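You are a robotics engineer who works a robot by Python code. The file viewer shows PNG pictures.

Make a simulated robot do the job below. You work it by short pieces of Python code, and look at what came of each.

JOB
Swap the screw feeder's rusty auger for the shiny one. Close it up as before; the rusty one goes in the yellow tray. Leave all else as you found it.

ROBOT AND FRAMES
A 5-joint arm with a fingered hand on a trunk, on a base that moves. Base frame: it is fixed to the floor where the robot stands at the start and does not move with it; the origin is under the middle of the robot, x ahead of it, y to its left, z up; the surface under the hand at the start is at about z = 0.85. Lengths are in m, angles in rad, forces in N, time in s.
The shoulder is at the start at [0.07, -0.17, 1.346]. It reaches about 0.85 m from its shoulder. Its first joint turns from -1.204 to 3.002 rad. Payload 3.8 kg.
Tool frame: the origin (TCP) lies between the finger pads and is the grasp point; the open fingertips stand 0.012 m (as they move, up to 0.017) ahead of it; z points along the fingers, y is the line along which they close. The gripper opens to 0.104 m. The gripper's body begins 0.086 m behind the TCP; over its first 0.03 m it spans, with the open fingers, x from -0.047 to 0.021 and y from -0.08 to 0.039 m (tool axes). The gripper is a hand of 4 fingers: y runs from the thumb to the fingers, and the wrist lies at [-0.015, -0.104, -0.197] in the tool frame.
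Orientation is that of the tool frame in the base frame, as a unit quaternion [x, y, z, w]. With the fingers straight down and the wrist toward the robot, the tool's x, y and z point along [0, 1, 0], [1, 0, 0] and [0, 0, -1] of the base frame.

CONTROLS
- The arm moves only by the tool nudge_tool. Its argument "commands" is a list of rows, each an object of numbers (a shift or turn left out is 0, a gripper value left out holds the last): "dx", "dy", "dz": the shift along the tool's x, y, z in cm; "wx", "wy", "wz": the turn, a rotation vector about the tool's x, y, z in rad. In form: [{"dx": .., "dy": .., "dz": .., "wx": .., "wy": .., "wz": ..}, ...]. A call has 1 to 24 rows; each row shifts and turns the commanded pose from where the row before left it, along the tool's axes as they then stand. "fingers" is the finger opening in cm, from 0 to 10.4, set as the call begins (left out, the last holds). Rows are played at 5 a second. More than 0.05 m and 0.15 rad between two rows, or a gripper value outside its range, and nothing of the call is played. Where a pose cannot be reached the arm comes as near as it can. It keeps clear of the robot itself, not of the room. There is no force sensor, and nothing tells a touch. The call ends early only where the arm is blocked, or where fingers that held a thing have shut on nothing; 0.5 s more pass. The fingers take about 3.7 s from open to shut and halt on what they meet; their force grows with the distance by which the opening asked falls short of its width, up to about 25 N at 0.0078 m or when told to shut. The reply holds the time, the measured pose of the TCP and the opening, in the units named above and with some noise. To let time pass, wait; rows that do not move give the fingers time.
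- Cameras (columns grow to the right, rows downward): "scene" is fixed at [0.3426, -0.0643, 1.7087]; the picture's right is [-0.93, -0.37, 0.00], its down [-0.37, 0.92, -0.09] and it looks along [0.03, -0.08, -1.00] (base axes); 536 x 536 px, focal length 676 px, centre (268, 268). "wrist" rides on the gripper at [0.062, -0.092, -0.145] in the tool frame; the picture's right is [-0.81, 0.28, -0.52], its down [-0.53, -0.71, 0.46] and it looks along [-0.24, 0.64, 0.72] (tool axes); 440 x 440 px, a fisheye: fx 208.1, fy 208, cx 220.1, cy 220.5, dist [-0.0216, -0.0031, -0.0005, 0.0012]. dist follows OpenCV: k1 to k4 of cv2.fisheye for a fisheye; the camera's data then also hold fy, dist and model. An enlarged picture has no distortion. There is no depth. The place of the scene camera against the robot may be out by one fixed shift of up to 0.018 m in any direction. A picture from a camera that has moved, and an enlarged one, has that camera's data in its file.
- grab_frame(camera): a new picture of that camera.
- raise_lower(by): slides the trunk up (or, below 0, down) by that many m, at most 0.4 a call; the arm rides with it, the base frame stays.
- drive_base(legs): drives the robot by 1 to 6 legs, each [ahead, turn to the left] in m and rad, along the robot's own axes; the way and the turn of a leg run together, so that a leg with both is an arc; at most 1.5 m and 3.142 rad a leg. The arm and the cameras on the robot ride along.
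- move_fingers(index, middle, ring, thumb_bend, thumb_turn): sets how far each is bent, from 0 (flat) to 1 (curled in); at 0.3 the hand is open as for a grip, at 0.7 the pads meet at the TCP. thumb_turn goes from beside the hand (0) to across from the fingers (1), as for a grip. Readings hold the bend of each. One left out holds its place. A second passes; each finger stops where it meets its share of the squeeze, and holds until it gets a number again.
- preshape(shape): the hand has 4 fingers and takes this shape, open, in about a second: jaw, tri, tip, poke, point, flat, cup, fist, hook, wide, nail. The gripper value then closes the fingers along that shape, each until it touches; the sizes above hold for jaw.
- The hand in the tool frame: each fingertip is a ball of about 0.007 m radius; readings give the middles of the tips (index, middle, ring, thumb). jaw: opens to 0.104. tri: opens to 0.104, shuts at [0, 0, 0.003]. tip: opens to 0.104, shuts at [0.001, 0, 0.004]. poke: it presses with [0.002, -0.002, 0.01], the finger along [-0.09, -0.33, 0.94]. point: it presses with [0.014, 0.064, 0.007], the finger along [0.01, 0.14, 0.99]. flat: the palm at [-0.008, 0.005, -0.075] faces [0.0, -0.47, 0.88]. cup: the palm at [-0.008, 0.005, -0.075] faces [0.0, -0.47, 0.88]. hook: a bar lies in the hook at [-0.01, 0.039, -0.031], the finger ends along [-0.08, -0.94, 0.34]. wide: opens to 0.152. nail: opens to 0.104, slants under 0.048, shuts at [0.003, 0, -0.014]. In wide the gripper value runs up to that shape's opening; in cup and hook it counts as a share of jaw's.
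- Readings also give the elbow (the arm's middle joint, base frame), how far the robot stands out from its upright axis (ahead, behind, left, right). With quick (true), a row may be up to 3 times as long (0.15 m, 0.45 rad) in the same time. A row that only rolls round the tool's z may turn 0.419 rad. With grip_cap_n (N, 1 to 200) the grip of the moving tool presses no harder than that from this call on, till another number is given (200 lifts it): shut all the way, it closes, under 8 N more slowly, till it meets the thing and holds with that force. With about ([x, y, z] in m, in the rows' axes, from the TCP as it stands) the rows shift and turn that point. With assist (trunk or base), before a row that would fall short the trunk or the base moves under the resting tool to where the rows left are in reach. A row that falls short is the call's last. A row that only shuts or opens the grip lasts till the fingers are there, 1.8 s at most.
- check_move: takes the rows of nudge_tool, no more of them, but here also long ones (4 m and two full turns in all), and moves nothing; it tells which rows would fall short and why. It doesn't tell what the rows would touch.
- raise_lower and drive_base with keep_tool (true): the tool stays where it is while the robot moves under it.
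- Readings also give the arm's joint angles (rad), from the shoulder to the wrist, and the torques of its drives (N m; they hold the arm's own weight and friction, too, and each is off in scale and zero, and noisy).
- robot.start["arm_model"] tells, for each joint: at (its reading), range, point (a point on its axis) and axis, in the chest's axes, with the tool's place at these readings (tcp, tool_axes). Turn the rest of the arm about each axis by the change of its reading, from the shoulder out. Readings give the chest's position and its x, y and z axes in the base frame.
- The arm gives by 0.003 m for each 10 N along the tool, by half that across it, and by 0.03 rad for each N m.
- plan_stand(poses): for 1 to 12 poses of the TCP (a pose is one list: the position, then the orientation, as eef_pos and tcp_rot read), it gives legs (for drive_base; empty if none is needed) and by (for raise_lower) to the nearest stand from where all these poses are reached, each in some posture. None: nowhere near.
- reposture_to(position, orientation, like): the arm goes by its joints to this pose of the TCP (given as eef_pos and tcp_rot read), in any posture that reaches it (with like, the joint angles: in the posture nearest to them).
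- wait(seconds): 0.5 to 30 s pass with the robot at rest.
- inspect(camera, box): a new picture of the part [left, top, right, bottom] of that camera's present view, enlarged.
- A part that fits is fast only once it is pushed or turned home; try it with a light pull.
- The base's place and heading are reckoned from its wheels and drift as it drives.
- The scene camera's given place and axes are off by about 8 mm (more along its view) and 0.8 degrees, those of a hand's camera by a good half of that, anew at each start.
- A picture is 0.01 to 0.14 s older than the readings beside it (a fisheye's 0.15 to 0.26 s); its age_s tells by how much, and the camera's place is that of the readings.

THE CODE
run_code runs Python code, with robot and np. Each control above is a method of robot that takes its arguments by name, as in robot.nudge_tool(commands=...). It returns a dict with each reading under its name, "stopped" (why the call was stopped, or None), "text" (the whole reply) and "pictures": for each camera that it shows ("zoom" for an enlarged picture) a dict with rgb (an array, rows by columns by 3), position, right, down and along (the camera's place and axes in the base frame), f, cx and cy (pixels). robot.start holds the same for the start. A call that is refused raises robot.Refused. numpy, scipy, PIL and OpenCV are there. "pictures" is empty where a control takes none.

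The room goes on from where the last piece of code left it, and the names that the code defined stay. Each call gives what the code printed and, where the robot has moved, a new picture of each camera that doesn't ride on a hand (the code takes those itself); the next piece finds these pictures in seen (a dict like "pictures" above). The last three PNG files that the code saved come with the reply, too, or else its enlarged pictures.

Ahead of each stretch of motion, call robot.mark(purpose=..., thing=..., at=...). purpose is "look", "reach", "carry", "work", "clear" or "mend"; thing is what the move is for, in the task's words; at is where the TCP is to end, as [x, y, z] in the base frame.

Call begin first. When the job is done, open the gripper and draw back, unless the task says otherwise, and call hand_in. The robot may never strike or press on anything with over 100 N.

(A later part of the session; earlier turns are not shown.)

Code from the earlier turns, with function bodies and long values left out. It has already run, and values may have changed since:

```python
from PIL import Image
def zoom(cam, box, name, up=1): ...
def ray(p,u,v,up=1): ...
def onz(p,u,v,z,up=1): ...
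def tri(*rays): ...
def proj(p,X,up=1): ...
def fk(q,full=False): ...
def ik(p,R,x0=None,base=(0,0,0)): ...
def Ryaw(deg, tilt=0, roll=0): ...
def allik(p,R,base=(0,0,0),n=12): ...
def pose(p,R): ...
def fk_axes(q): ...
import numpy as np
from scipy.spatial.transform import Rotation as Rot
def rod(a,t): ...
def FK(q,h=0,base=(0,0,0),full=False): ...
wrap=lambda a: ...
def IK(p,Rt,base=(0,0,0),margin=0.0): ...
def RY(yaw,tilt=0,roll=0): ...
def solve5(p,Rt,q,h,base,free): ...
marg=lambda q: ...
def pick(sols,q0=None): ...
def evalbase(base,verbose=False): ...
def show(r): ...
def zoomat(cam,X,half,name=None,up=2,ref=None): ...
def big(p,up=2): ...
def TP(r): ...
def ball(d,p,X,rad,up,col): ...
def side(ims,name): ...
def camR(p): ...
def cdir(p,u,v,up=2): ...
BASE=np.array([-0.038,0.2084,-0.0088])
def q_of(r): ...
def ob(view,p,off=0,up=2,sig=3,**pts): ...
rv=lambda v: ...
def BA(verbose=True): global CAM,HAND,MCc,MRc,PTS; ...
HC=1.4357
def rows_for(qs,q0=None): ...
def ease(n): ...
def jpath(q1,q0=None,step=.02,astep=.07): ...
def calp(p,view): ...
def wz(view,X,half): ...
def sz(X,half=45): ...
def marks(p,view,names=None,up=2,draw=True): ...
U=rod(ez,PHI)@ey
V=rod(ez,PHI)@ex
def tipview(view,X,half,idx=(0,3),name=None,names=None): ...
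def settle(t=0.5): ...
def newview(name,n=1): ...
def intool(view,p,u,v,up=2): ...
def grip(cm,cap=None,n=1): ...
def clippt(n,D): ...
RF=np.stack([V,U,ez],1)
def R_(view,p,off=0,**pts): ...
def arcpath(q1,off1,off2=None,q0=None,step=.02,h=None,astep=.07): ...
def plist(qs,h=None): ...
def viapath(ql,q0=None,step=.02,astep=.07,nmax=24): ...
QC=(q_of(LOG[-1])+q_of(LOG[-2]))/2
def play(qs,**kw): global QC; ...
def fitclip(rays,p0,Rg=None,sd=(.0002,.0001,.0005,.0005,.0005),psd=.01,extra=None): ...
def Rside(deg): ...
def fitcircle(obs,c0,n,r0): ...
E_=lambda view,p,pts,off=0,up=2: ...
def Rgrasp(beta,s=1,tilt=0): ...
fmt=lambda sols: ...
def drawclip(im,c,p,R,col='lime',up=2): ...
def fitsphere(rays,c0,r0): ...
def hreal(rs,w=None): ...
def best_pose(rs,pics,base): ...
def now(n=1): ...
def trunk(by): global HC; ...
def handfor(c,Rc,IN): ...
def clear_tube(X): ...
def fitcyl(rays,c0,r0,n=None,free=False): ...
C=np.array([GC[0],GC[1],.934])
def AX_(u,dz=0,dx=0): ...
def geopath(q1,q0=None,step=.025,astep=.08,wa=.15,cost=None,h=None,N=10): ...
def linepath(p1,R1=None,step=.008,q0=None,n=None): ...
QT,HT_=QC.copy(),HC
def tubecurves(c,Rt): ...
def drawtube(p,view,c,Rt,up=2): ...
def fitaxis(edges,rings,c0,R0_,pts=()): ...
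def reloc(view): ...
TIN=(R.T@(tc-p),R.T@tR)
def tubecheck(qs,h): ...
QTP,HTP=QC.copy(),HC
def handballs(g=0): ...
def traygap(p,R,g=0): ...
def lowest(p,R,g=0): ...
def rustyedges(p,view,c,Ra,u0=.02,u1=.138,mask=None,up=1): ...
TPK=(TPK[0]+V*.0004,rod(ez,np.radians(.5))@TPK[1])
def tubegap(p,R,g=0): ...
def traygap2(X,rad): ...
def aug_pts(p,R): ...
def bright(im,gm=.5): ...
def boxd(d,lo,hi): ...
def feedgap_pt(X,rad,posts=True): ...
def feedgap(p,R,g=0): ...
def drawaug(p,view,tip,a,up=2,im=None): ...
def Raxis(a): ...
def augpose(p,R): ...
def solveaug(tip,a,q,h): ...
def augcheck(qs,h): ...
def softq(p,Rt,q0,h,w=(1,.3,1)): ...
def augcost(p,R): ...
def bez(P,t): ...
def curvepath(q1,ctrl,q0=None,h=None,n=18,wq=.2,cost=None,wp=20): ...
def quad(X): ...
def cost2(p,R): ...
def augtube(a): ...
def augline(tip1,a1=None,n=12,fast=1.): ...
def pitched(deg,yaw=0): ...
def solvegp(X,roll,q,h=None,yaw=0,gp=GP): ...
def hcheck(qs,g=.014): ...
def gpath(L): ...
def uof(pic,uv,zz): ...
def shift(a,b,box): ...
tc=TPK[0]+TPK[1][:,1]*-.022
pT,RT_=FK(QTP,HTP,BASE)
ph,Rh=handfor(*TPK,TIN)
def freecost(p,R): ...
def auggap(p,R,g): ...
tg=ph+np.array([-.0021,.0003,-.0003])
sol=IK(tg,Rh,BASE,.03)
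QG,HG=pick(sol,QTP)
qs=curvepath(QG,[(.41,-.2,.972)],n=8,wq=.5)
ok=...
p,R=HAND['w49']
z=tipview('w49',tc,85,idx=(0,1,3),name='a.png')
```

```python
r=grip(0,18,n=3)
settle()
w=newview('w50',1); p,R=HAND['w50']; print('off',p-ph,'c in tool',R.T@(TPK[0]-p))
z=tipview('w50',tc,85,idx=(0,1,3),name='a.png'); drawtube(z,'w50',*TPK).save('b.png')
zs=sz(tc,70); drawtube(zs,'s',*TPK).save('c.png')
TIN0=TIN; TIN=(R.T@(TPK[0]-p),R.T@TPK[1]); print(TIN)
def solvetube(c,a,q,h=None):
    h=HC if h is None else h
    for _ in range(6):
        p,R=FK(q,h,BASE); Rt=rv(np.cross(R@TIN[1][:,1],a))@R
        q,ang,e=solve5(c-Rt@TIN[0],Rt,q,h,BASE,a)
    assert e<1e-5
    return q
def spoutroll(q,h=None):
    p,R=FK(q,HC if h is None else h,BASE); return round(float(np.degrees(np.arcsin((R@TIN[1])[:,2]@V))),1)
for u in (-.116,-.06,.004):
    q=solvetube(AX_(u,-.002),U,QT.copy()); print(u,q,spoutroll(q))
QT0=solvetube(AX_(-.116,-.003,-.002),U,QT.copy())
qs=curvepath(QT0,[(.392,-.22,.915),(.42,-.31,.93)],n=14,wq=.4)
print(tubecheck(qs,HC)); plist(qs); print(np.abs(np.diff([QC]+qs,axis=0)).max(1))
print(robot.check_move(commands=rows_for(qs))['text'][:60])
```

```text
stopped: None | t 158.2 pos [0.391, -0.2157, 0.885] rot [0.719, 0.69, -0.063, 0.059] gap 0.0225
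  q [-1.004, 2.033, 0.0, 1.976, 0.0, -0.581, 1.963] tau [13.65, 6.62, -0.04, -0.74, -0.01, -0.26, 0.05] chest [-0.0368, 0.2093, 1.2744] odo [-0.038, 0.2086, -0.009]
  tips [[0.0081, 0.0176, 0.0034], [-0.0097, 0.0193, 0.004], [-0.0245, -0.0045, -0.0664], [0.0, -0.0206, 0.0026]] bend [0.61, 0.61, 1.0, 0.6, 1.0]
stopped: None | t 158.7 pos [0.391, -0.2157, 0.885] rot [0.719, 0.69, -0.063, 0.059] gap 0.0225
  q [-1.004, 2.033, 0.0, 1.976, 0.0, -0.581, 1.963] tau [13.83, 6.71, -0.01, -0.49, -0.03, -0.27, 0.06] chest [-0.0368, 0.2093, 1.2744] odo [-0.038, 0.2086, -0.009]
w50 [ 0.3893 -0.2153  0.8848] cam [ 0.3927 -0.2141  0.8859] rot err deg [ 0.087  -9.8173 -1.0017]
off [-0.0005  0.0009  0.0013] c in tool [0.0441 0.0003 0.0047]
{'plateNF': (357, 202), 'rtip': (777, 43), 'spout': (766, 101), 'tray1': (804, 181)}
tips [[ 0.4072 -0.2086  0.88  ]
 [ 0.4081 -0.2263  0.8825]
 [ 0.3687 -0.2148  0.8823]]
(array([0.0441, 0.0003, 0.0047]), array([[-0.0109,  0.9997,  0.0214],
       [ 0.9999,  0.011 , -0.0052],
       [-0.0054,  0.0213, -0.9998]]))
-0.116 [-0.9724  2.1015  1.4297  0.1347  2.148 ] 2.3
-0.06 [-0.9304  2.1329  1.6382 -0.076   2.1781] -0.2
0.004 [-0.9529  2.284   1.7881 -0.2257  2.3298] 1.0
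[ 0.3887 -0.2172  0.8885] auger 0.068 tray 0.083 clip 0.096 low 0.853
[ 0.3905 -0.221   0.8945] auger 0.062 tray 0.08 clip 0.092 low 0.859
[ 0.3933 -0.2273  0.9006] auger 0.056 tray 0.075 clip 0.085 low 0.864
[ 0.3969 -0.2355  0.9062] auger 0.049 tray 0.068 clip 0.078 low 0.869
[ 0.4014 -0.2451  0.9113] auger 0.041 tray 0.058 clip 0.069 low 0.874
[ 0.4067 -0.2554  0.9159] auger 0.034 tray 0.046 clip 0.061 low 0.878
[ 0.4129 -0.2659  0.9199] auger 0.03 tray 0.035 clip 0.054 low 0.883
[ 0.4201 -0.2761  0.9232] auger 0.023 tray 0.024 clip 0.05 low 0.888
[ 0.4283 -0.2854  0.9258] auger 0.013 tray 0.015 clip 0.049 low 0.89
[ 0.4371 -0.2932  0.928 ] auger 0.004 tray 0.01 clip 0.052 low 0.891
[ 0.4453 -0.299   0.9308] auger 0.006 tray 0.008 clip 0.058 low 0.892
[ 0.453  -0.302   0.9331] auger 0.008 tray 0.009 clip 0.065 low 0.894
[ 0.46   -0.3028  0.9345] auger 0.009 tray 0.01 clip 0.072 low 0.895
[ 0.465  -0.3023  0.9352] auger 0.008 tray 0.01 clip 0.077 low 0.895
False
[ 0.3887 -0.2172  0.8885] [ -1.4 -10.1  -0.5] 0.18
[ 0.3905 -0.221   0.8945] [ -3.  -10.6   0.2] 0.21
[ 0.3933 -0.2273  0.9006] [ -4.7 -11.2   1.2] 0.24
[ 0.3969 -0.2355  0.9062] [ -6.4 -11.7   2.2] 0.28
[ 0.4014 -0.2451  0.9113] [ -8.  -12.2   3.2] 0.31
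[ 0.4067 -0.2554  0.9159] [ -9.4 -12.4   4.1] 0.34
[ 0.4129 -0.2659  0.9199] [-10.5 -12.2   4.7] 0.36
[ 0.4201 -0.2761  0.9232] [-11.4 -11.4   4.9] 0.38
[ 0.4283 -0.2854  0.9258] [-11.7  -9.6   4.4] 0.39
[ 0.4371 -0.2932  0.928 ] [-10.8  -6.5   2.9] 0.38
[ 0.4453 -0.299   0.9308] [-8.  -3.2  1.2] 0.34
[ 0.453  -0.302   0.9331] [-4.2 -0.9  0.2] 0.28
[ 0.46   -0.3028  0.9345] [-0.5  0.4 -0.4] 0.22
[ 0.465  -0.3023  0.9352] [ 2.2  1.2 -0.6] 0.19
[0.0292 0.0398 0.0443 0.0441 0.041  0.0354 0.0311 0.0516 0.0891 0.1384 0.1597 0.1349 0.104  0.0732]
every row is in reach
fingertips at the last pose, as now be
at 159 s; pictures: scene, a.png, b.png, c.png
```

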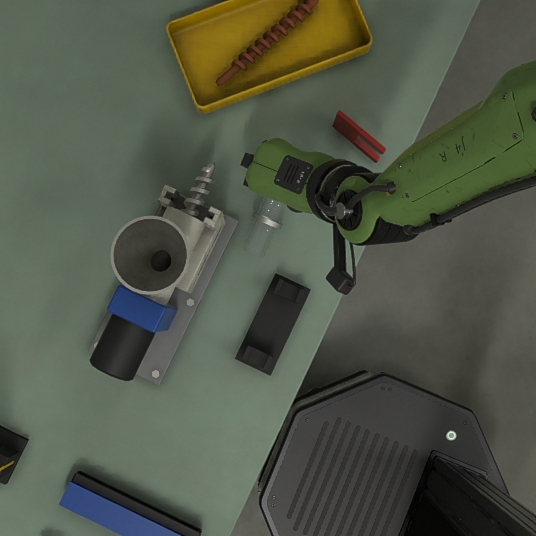

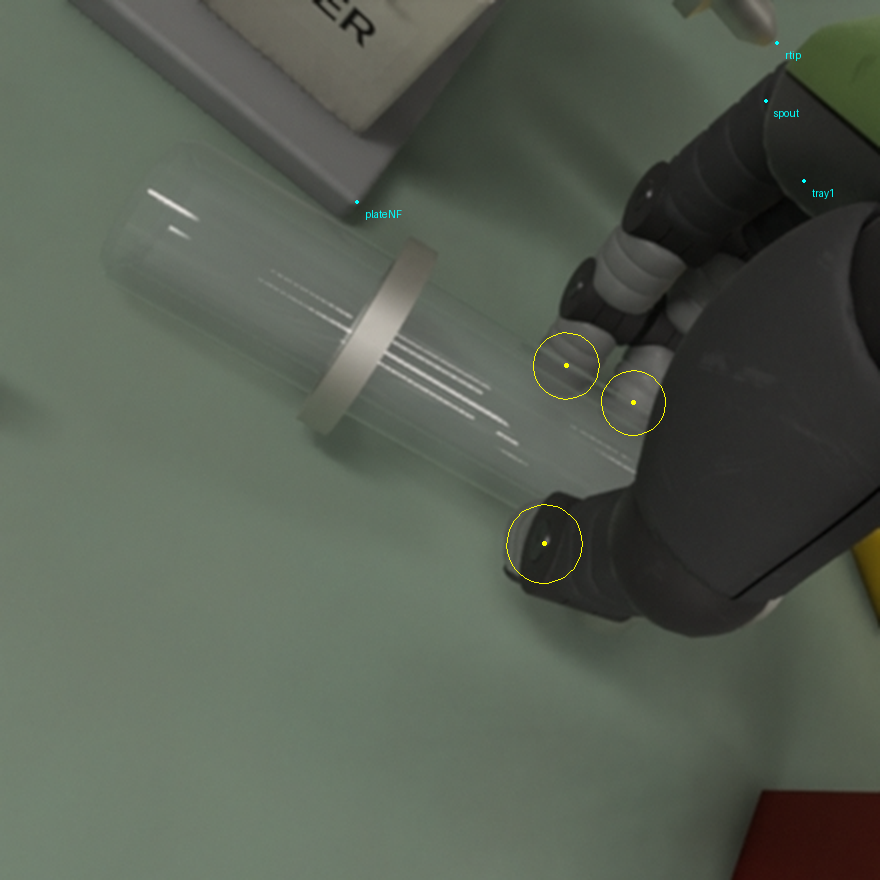

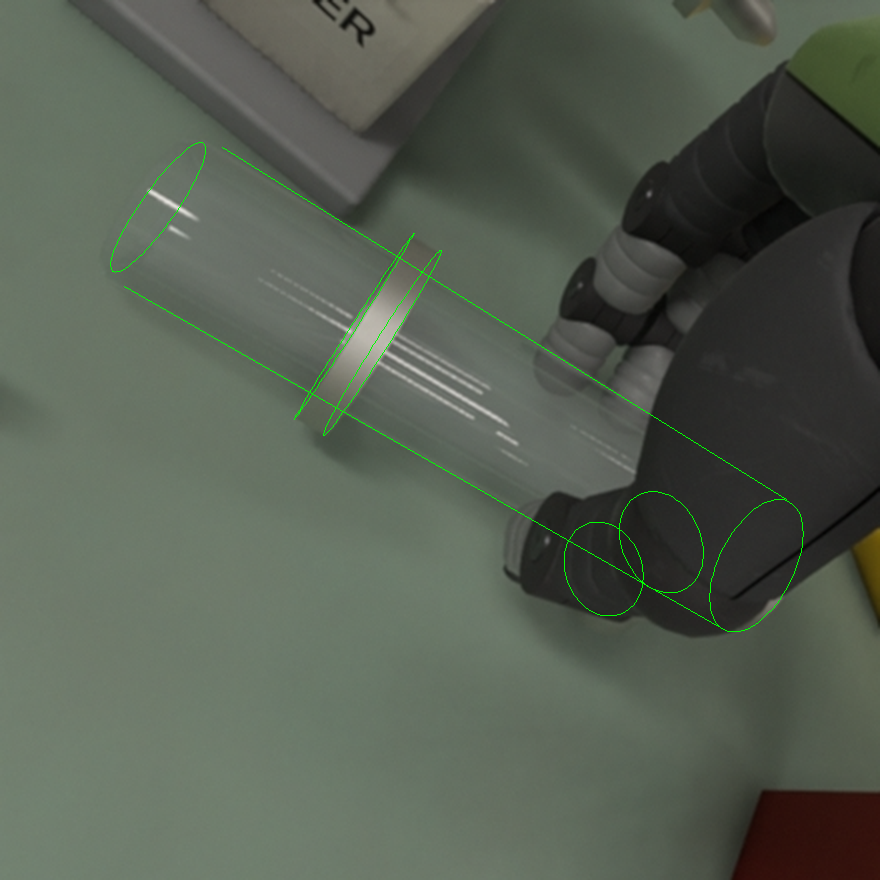

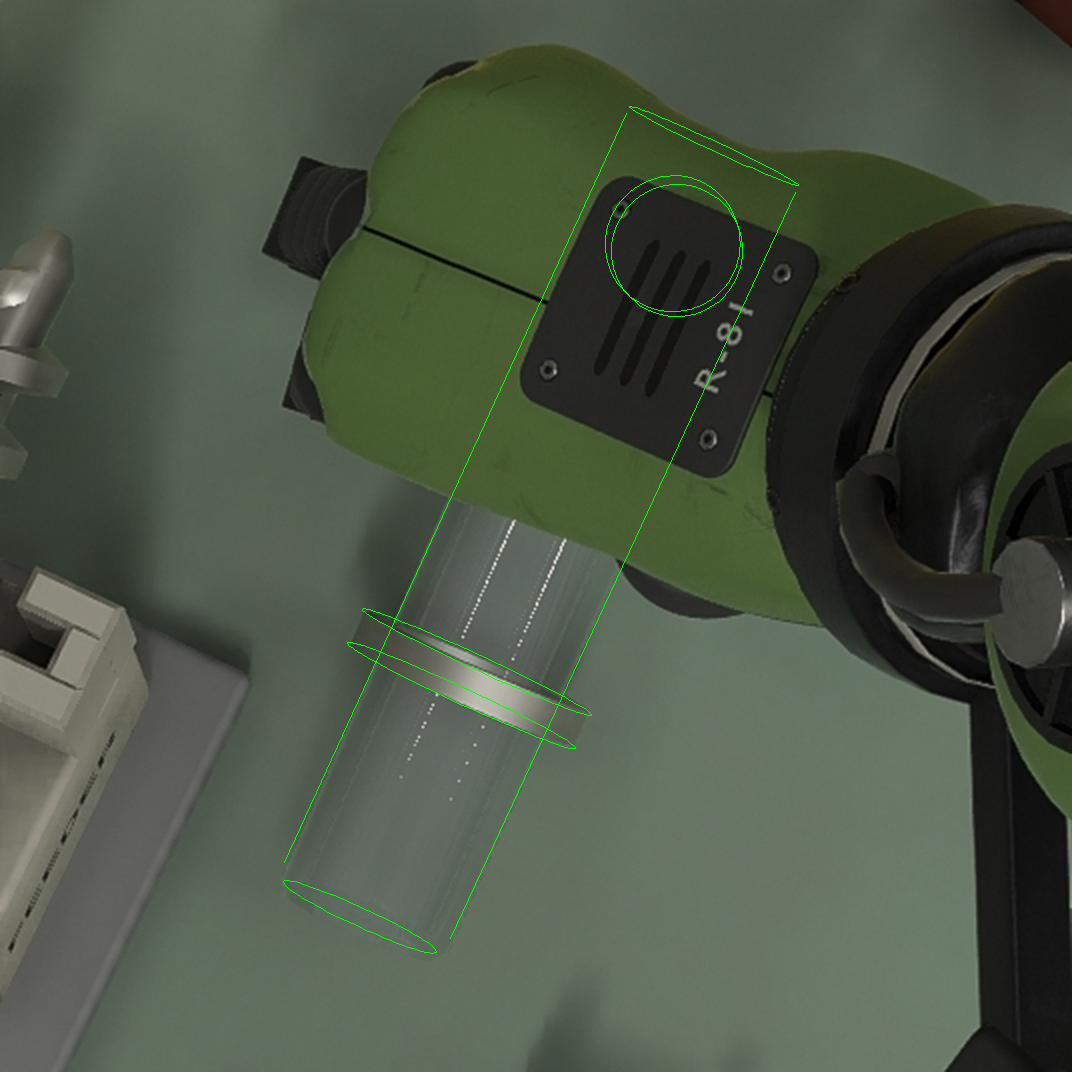

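```python
QT0=solvetube(AX_(-.1165,-.003,-.0018),U,QT.copy())
qs=curvepath(QT0,[(.392,-.22,.918),(.425,-.319,.938)],n=15,wq=.4)
tubecheck(qs,HC); print(np.abs(np.diff([QC]+qs,axis=0)).max(1))
def tubeaug(a):
    p,R=FK(a,HC,BASE); P=np.vstack(list(tubecurves(p+R@TIN[0],R@TIN[1]).values())); D_=(P-C)@RF; rr=np.hypot(D_[:,0],D_[:,2]+.003)
    n_=np.array([-.689,.725,0]); dt=np.min(np.hypot(np.maximum(0,(P-PTS['tray1'])@n_-.003),np.maximum(0,P[:,2]-.885)))
    return min(np.min(np.hypot(np.maximum(0,rr-.0105),np.maximum(0,-.049-D_[:,1]))),np.min(np.hypot(np.maximum(0,rr-.005),np.maximum(0,-.06-D_[:,1])))),dt
m=np.array([tubeaug(a) for a in qs]).min(0); print(m); assert m[0]>.007 and m[1]>.008
robot.mark(purpose='carry',thing='outlet tube',at=[float(x) for x in FK(QT0,HC,BASE)[0]])
r=play(qs)
settle()
w=newview('w51',1); p,R=HAND['w51']; ct,Rt=p+R@TIN[0],R@TIN[1]; print('pred c',RF.T@(ct-C),'rear',RF.T@(ct+Rt[:,1]*.0475-C))
z=wz('w51',AX_(-.085),55); drawtube(z,'w51',ct,Rt).save('a.png')
zs=sz(AX_(-.085),45); drawtube(zs,'s',ct,Rt).save('b.png')
z2=wz('w51',AX_(-.02),45); drawaug(z2,'w51',AX_(-.0595,-.003,-.0006),pitched(1),im=marks(z2,'w51')).save('c.png')
```

```text
[ 0.3886 -0.217   0.8883] auger 0.068 tray 0.083 clip 0.096 low 0.853
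[ 0.3902 -0.2202  0.8941] auger 0.063 tray 0.081 clip 0.092 low 0.858
[ 0.3926 -0.2256  0.9002] auger 0.057 tray 0.077 clip 0.087 low 0.864
[ 0.3958 -0.2329  0.9061] auger 0.05 tray 0.071 clip 0.08 low 0.869
[ 0.3998 -0.2415  0.9115] auger 0.043 tray 0.061 clip 0.072 low 0.873
[ 0.4045 -0.2511  0.9165] auger 0.035 tray 0.051 clip 0.065 low 0.878
[ 0.4098 -0.2611  0.9209] auger 0.03 tray 0.041 clip 0.058 low 0.882
[ 0.4159 -0.2711  0.9247] auger 0.026 tray 0.031 clip 0.052 low 0.887
[ 0.4227 -0.2808  0.9278] auger 0.017 tray 0.022 clip 0.049 low 0.891
[ 0.4306 -0.2895  0.93  ] auger 0.008 tray 0.017 clip 0.05 low 0.894
[ 0.4391 -0.2969  0.9316] auger 0.005 tray 0.013 clip 0.054 low 0.895
[ 0.4469 -0.3022  0.9334] auger 0.009 tray 0.011 clip 0.059 low 0.895
[ 0.4541 -0.3045  0.935 ] auger 0.011 tray 0.011 clip 0.066 low 0.896
[ 0.4606 -0.3042  0.9354] auger 0.01 tray 0.011 clip 0.072 low 0.896
[ 0.4652 -0.3028  0.9352] auger 0.009 tray 0.01 clip 0.077 low 0.895
[0.0267 0.0362 0.0407 0.0412 0.0393 0.0355 0.03   0.0309 0.0502 0.0863 0.1385 0.1686 0.1441 0.1101 0.0783]
[0.0099 0.0101]
stopped: None | t 162.2 pos [0.4691, -0.3034, 0.9361] rot [0.724, 0.689, -0.008, -0.02] gap 0.0221
  q [-0.97, 2.101, 0.0, 1.435, 0.0, 0.124, 2.143] tau [17.05, 8.59, 0.0, -3.24, -0.01, -0.18, 0.03] chest [-0.0358, 0.2082, 1.2731] odo [-0.038, 0.2086, -0.009]
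  cmd [ 0.4652 -0.3028  0.9352] fk [ 0.4679 -0.3024  0.9366] dq [-0.0014  0.0086 -0.001  -0.0044  0.0042] 
  tips [[0.009, 0.0179, 0.0038], [-0.0097, 0.0193, 0.004], [-0.0255, -0.0037, -0.0651], [0.0, -0.0206, 0.0026]] bend [0.61, 0.61, 1.0, 0.6, 1.0]
stopped: None | t 162.7 pos [0.4702, -0.3021, 0.9369] rot [0.724, 0.689, -0.008, -0.019] gap 0.0223
  q [-0.969, 2.101, 0.0, 1.433, 0.0, 0.126, 2.143] tau [17.78, 7.75, 0.1, -2.79, -0.01, -0.26, 0.05] chest [-0.036, 0.2081, 1.2731] odo [-0.038, 0.2086, -0.009]
w51 [ 0.4683 -0.3029  0.9367] cam [ 0.4702 -0.3024  0.9366] rot err deg [ 2.1885  0.8823 -0.6557]
pred c [ 0.0013 -0.1165 -0.0018] rear [ 0.0012 -0.069  -0.0021]
{'postFBo': (561, 250), 'postFFi': (613, 366), 'postFFo': (680, 330), 'postNBi': (183, 413), 'postNBo': (52, 471), 'postNFi': (352, 511), 'postNFo': (240, 575), 'redFB': (536, 27), 'redFF': (574, 54), 'redNB': (3, 161), 'redNF': (65, 198), 'rtip': (820, 683), 'spout': (866, 748)}
at 163 s; pictures: scene, a.png, b.png, c.png
```

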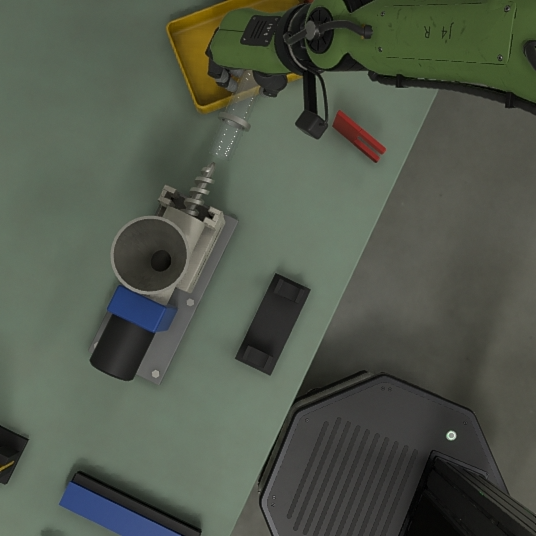

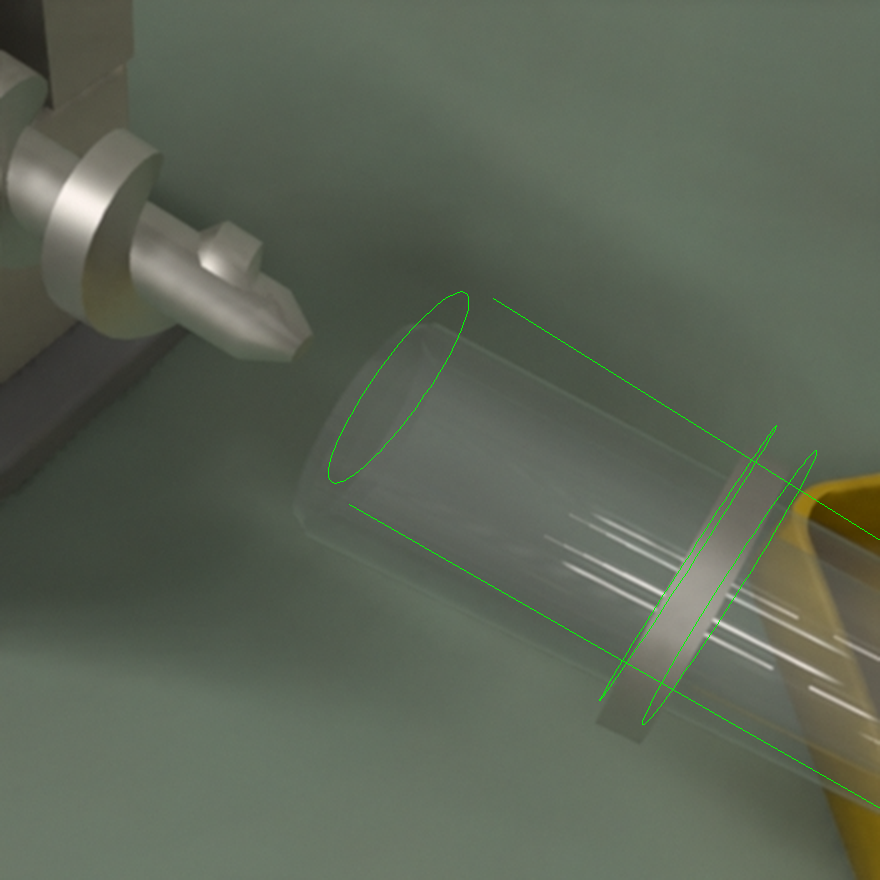

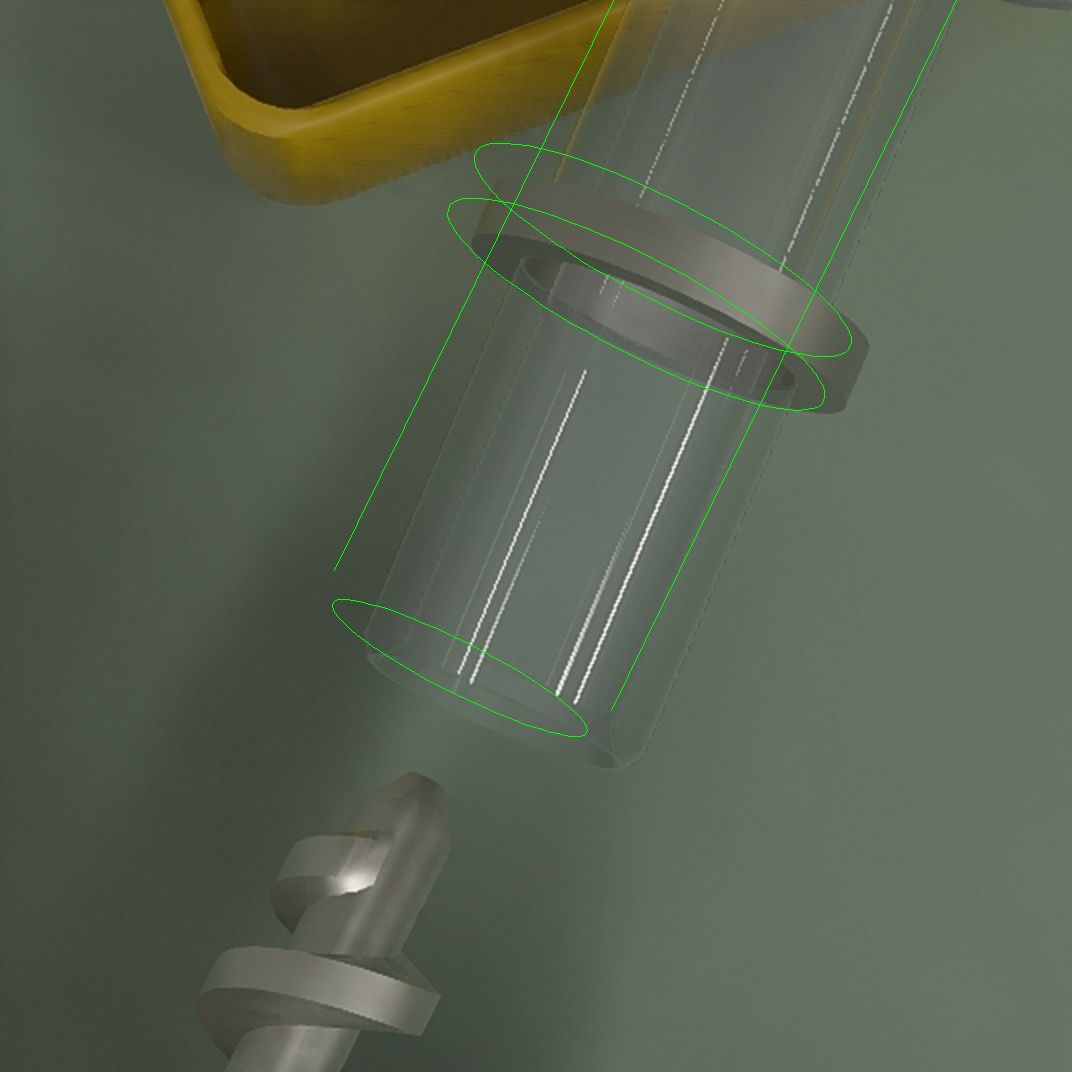

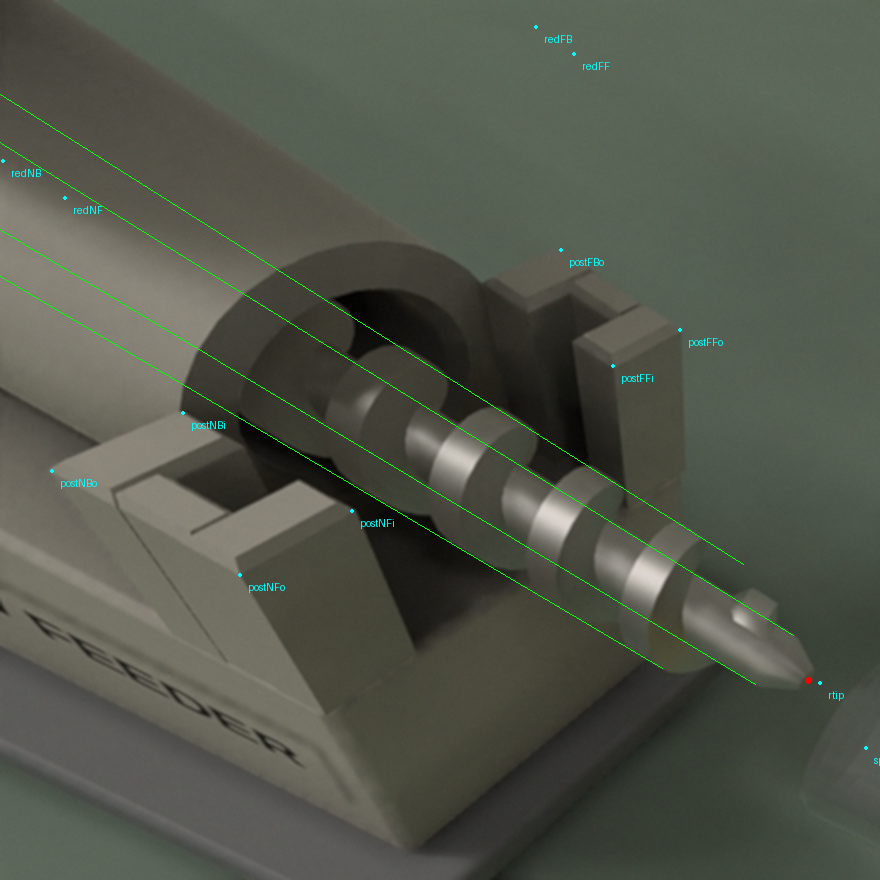

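```python
def stretch(im,lo=1,hi=99):
    a=np.array(im).astype(float); l,h=np.percentile(a,lo),np.percentile(a,hi); return Image.fromarray(np.clip((a-l)/(h-l)*255,0,255).astype('uint8'))
ob('w51',z2,postFBo=(561,251),postFFo=(680,331),postFFi=(613,367),postNFi=(351,511),postNFo=(239,576),postNBi=(182,412),postNBo=(51,470))
reloc('w51'); p,R=HAND['w51']
z=wz('w51',AX_(-.108),62); zs=sz(AX_(-.108),50)
stretch(big(z)).save('a.png'); stretch(big(zs)).save('b.png')
```

```text
reloc mm [ 0.0629 -0.0212  0.0321 -0.0384 -0.1118  0.1438]
at 163 s; pictures: a.png, b.png
```

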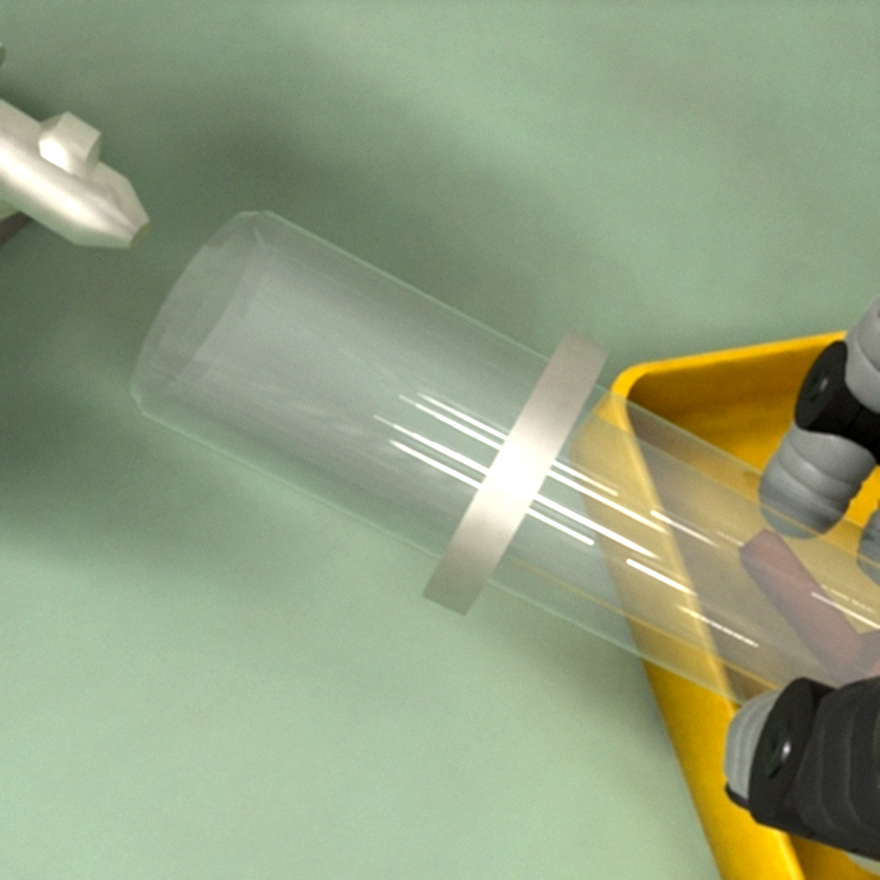

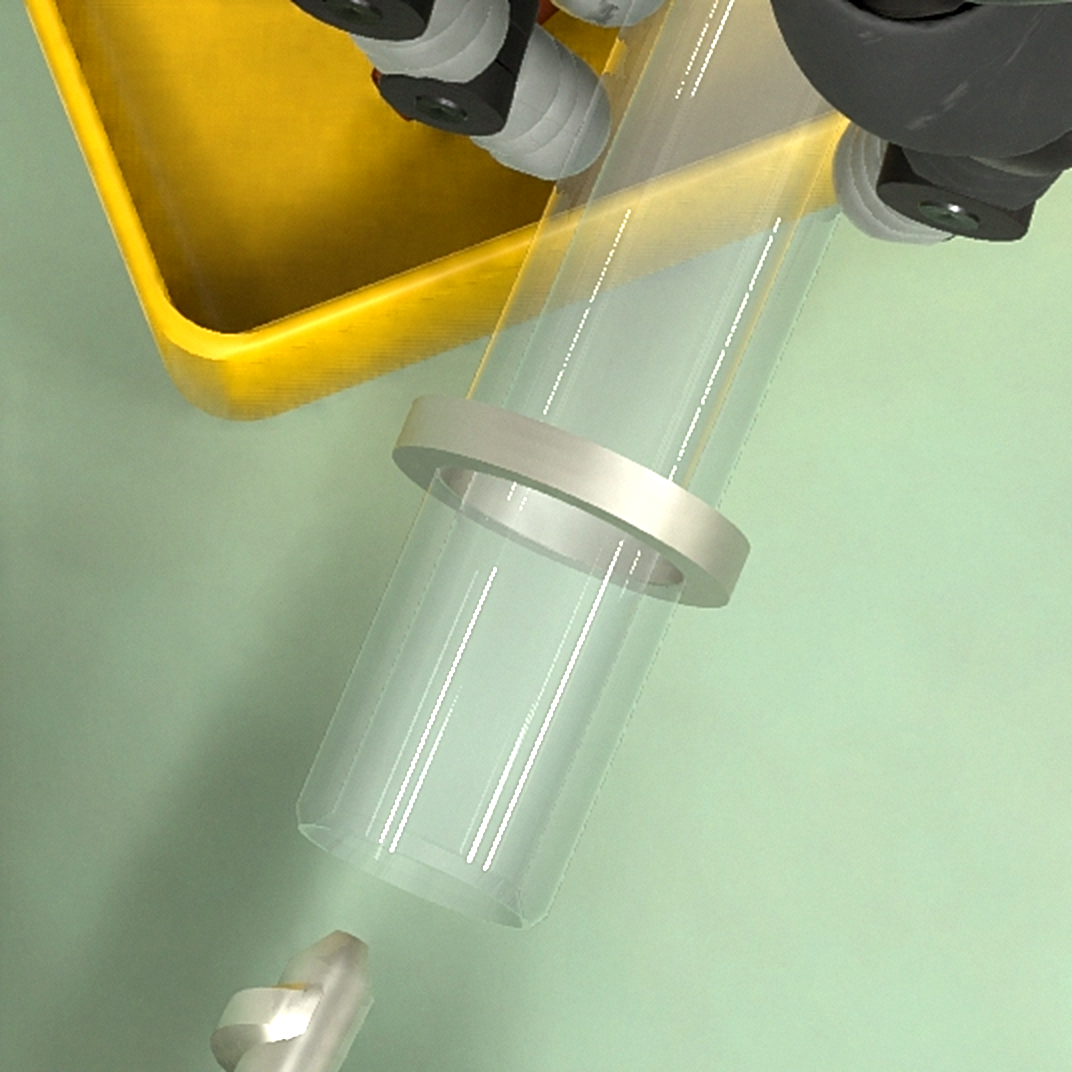

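```python
ed=[(E_('w51',z,[(268,212),(400,281),(547,359),(600,386),(757,471),(144,414),(300,492),(438,561),(490,587),(640,657),(735,704)]),.015),
    (E_('s',zs,[(297,804),(365,641),(436,471),(467,397),(553,190),(545,918),(612,760),(680,602),(720,508),(838,222)]),.015)]
rg=[(E_('w51',z,[(570,333),(540,378),(506,443),(467,512),(424,594)]),.006,.0205),
    (E_('w51',z,[(608,353),(580,416),(548,474),(510,543),(465,614)]),0,.0205),
    (E_('s',zs,[(393,456),(415,446),(460,455),(540,481),(620,517),(690,560),(728,600),(712,607),(680,603),(420,485)]),.006,.0205),
    (E_('s',zs,[(416,400),(470,398),(550,422),(640,461),(710,505),(750,547)]),0,.0205)]
ct,Rt=fitaxis(ed,rg,ct,Rt)
print('rear',RF.T@(ct+Rt[:,1]*.0475-C))
TIN=(R.T@(ct-p),R.T@Rt); print(TIN)
drawtube(z,'w51',ct,Rt).save('a.png'); drawtube(zs,'s',ct,Rt).save('b.png')
X,e=tri(E_('w51',z,[(140,235)])[0],E_('s',zs,[(354,938)])[0]); print('auger tip',RF.T@(X-C),e)
z3=wz('w51',ct-Rt[:,1]*.06,80); drawtube(z3,'w51',ct,Rt).save('c.png')
```

```text
c rel [-0.0009 -0.1164 -0.004 ] +- [0.0001 0.0001 0.0003] yaw(+V) -2.55 pitch(rear up) -3.80 +- [0.17 0.3 ] 
 res [-0.1 -0.  -0.1  0.1 -0.2 -0.5 -0.2  0.   0.1 -0.2 -0.1 -0.3 -0.2 -0.1 -0.1  0.1 -0.1 -0.1  0.   0.1 -0.2  0.1  0.2 -0.   0.1 -0.   0.  -0.1 -0.
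 -0.  -0.1  0.4  0.3  0.2 -0.  -0.1  0.2  0.6  0.3  0.1  0.1  0.6 -0.  -0.3 -0.4 -0.   0.5]
rear [-0.003  -0.069  -0.0071]
(array([ 0.0442, -0.0018,  0.0069]), array([[ 0.0304,  0.9961,  0.0828],
       [ 0.9995, -0.03  , -0.0057],
       [-0.0032,  0.0829, -0.9966]]))
auger tip [-0.0008 -0.0593 -0.0025] [0.0, 0.0]
at 163 s; pictures: a.png, b.png, c.png
```

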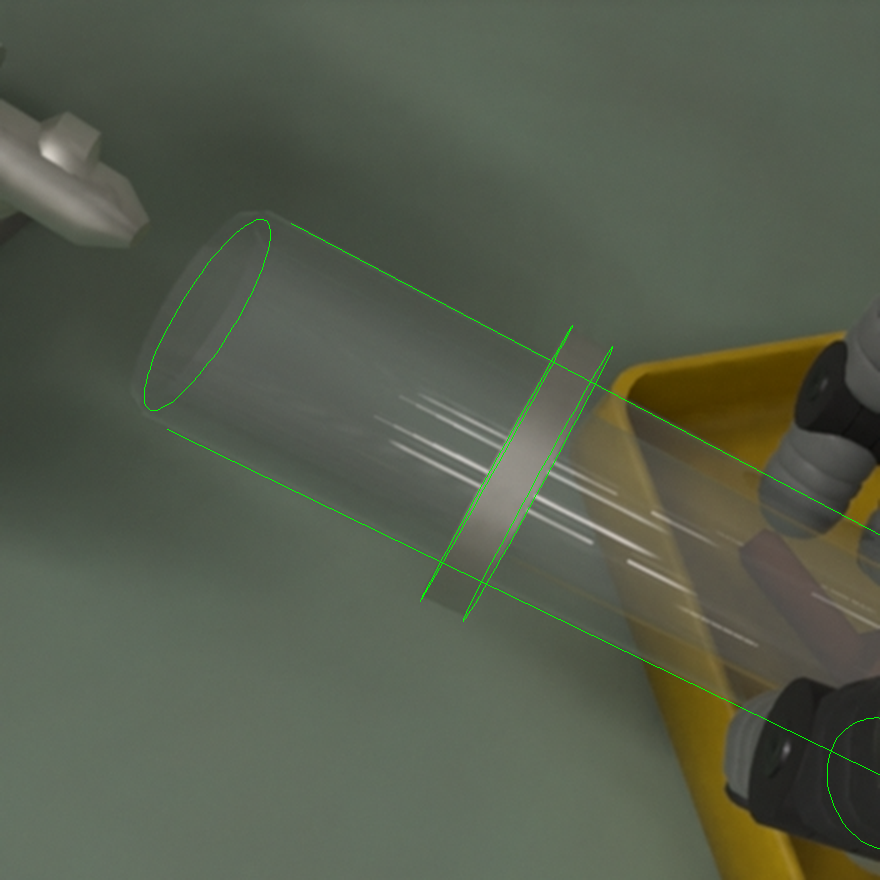

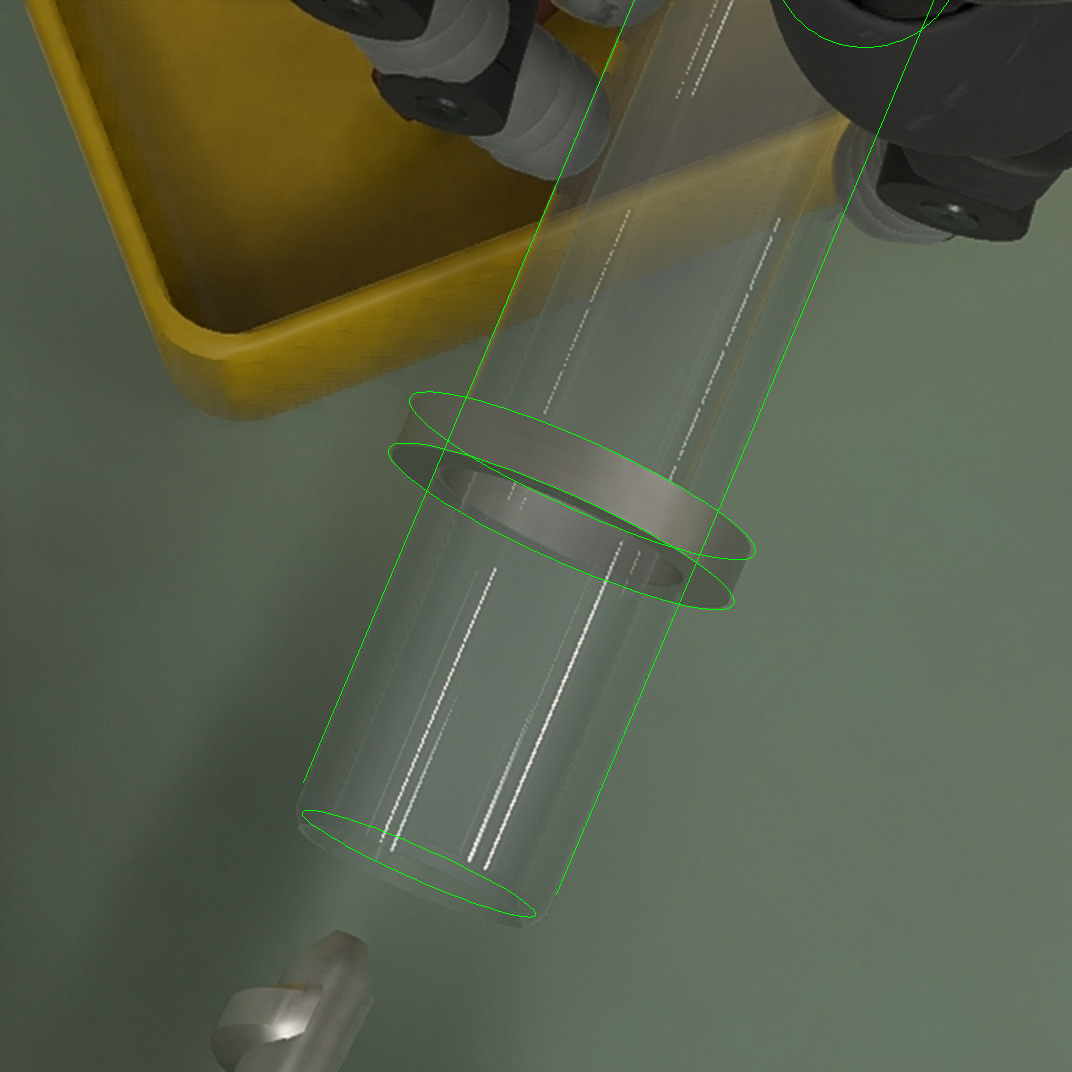

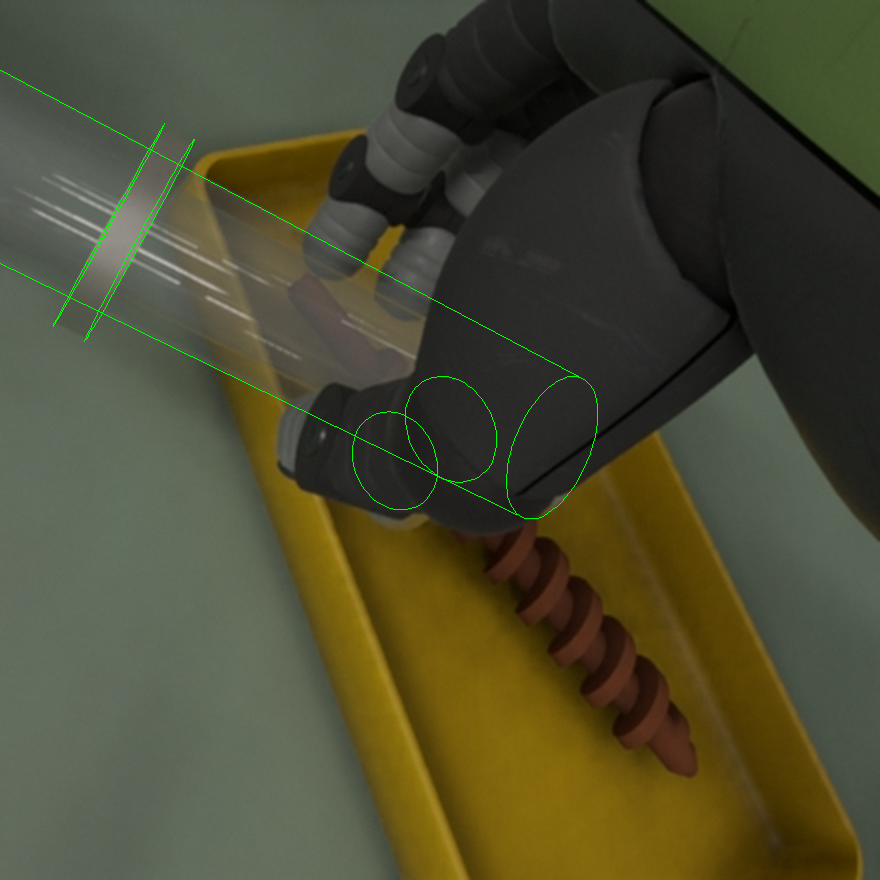

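```python
sp=ct+Rt@[0,-.0747,-.036]
z4=wz('w51',sp+[-.008,0,0],28); bright(drawtube(z4,'w51',ct,Rt),.7).save('a.png')
Rt2=rod(Rt[:,1],np.radians(8))@Rt
bright(drawtube(z4,'w51',ct,Rt2),.7).save('b.png')
zs4=sz(sp,35); bright(drawtube(zs4,'s',ct,Rt2),.7).save('c.png')
```

```text
at 163 s; pictures: a.png, b.png, c.png
```

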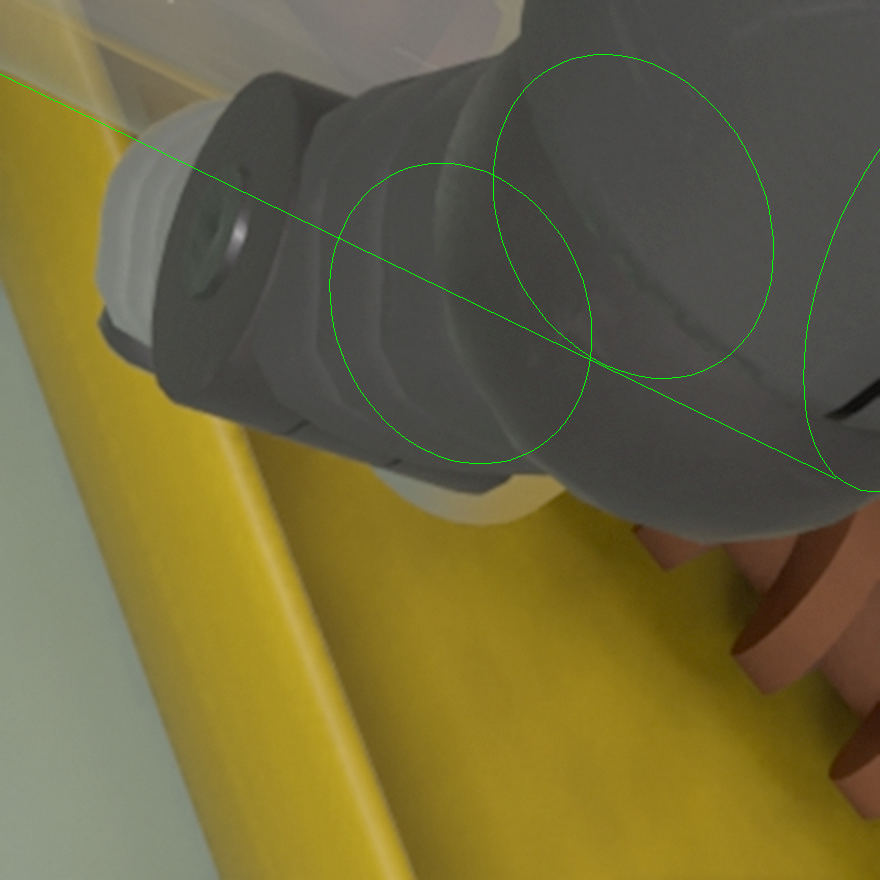

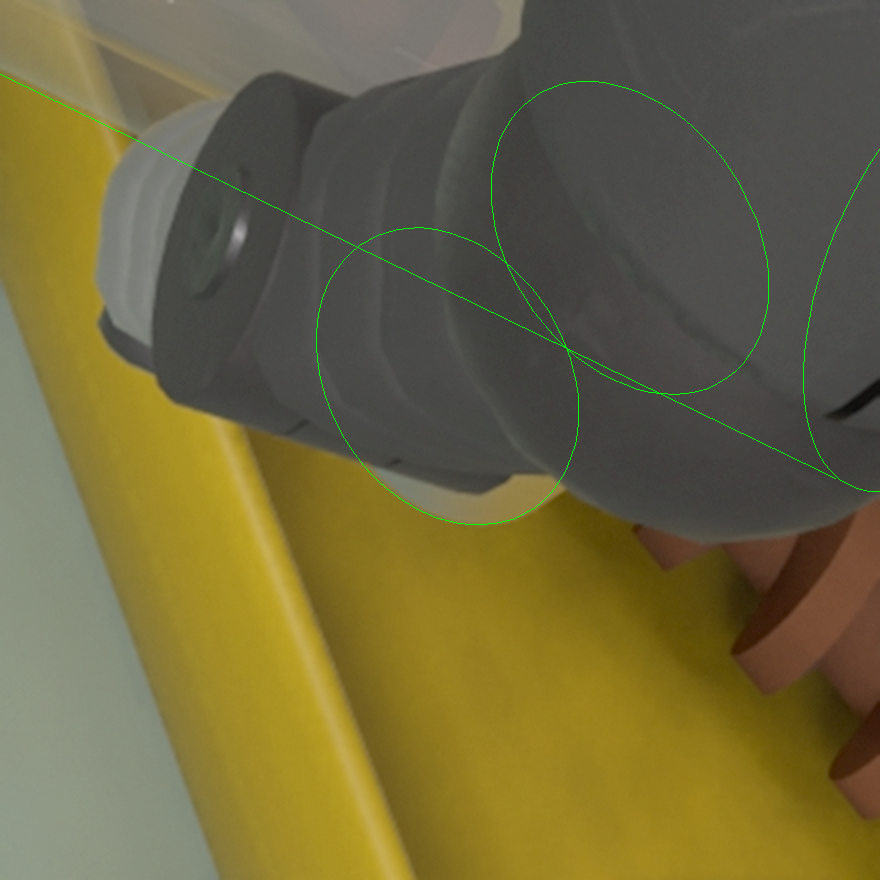

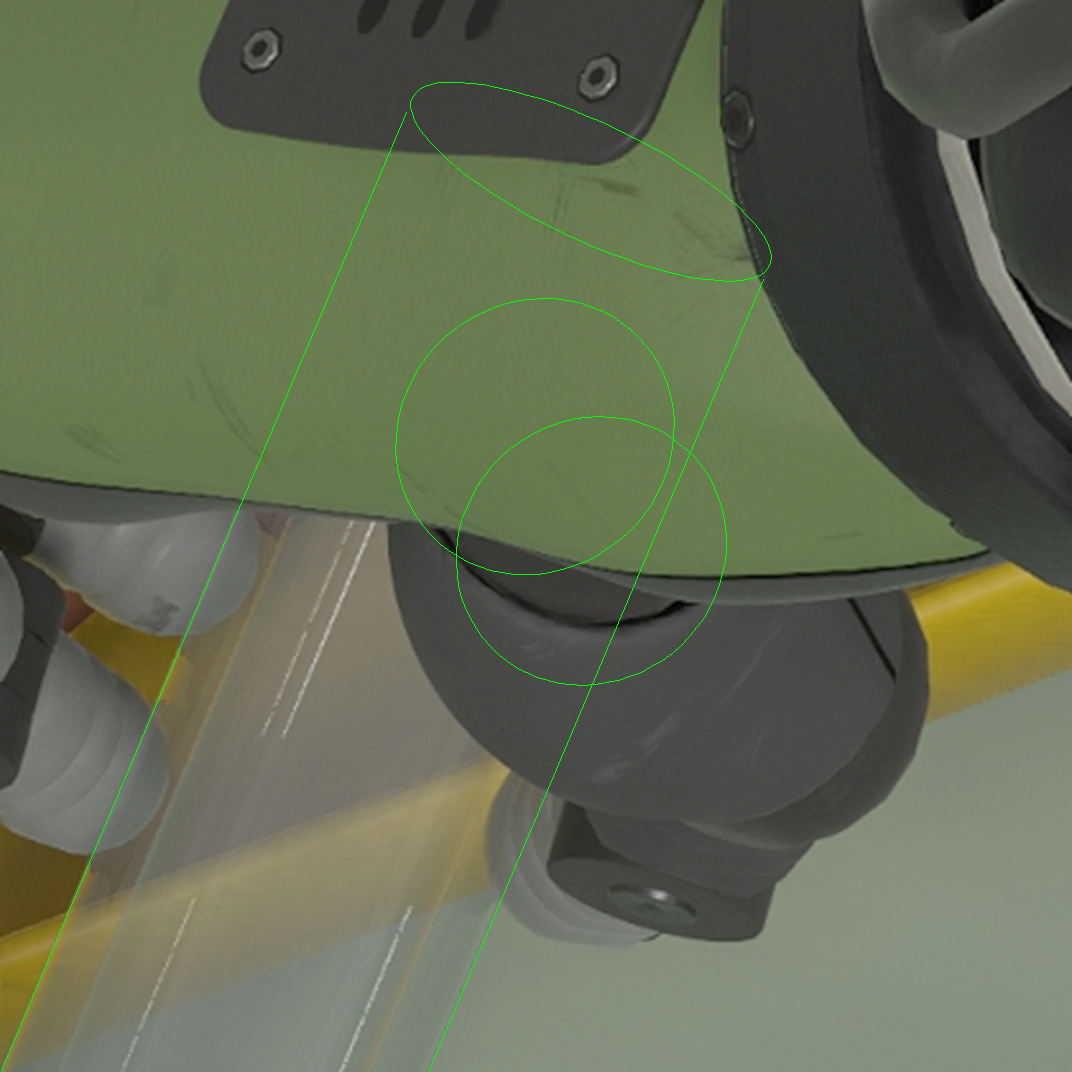

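```python
TIN=(R.T@(ct-p),R.T@Rt2)
for h in (HC,1.26,1.25,1.24,1.23,1.22):
    o=[]; q=QT.copy()
    for u in (.004,-.03,-.06,-.09,-.116):
        try:
            q=solvetube(AX_(u,-.0015),U,q,h); o.append((u,spoutroll(q,h),round(marg(q),2)))
        except AssertionError: o.append((u,None))
    print(round(h,4),o,q)
ph,Rh=handfor(AX_(.004,-.001),RF,TIN); print([(q.round(3),round(h,4)) for q,h in IK(ph,Rh,BASE,.03)])
```

```text
1.274 [(0.004, 10.7, np.float64(0.2)), (-0.03, 9.8, np.float64(0.21)), (-0.06, 9.7, np.float64(0.21)), (-0.09, 10.8, np.float64(0.19)), (-0.116, 13.6, np.float64(0.14))] [-1.0109  2.1373  1.3584  0.2378  2.2554]
1.26 [(0.004, 6.9, np.float64(0.26)), (-0.03, 5.3, np.float64(0.28)), (-0.06, 4.4, np.float64(0.3)), (-0.09, 4.6, np.float64(0.29)), (-0.116, 6.5, np.float64(0.26))] [-0.8929  2.0222  1.4607  0.1282  2.1366]
1.25 [(0.004, 4.1, np.float64(0.3)), (-0.03, 2.0, np.float64(0.34)), (-0.06, 0.3, np.float64(0.37)), (-0.09, -0.5, np.float64(0.38)), (-0.116, 0.8, np.float64(0.36))] [-0.796   1.9155  1.527   0.0569  2.0265]
1.24 [(0.004, 1.3, np.float64(0.35)), (-0.03, -1.7, np.float64(0.4)), (-0.06, -4.8, np.float64(0.45)), (-0.09, None), (-0.116, None)] [-0.6999  1.8493  1.7633 -0.1832  1.9566]
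1.23 [(0.004, -1.7, np.float64(0.4)), (-0.03, -6.0, np.float64(0.47)), (-0.06, None), (-0.09, None), (-0.116, None)] [-0.6794  1.8709  1.868  -0.2885  1.9773]
1.22 [(0.004, -4.8, np.float64(0.45)), (-0.03, None), (-0.06, None), (-0.09, None), (-0.116, None)] [-0.6989  1.9808  1.9581 -0.3776  2.0881]
[(array([ 2.383,  0.4  ,  0.37 , -1.971, -0.289]), np.float64(0.6336)), (array([-0.78 ,  2.087,  1.904, -0.319,  2.197]), np.float64(1.236))]
at 163 s; pictures: none, as the robot has not moved
```

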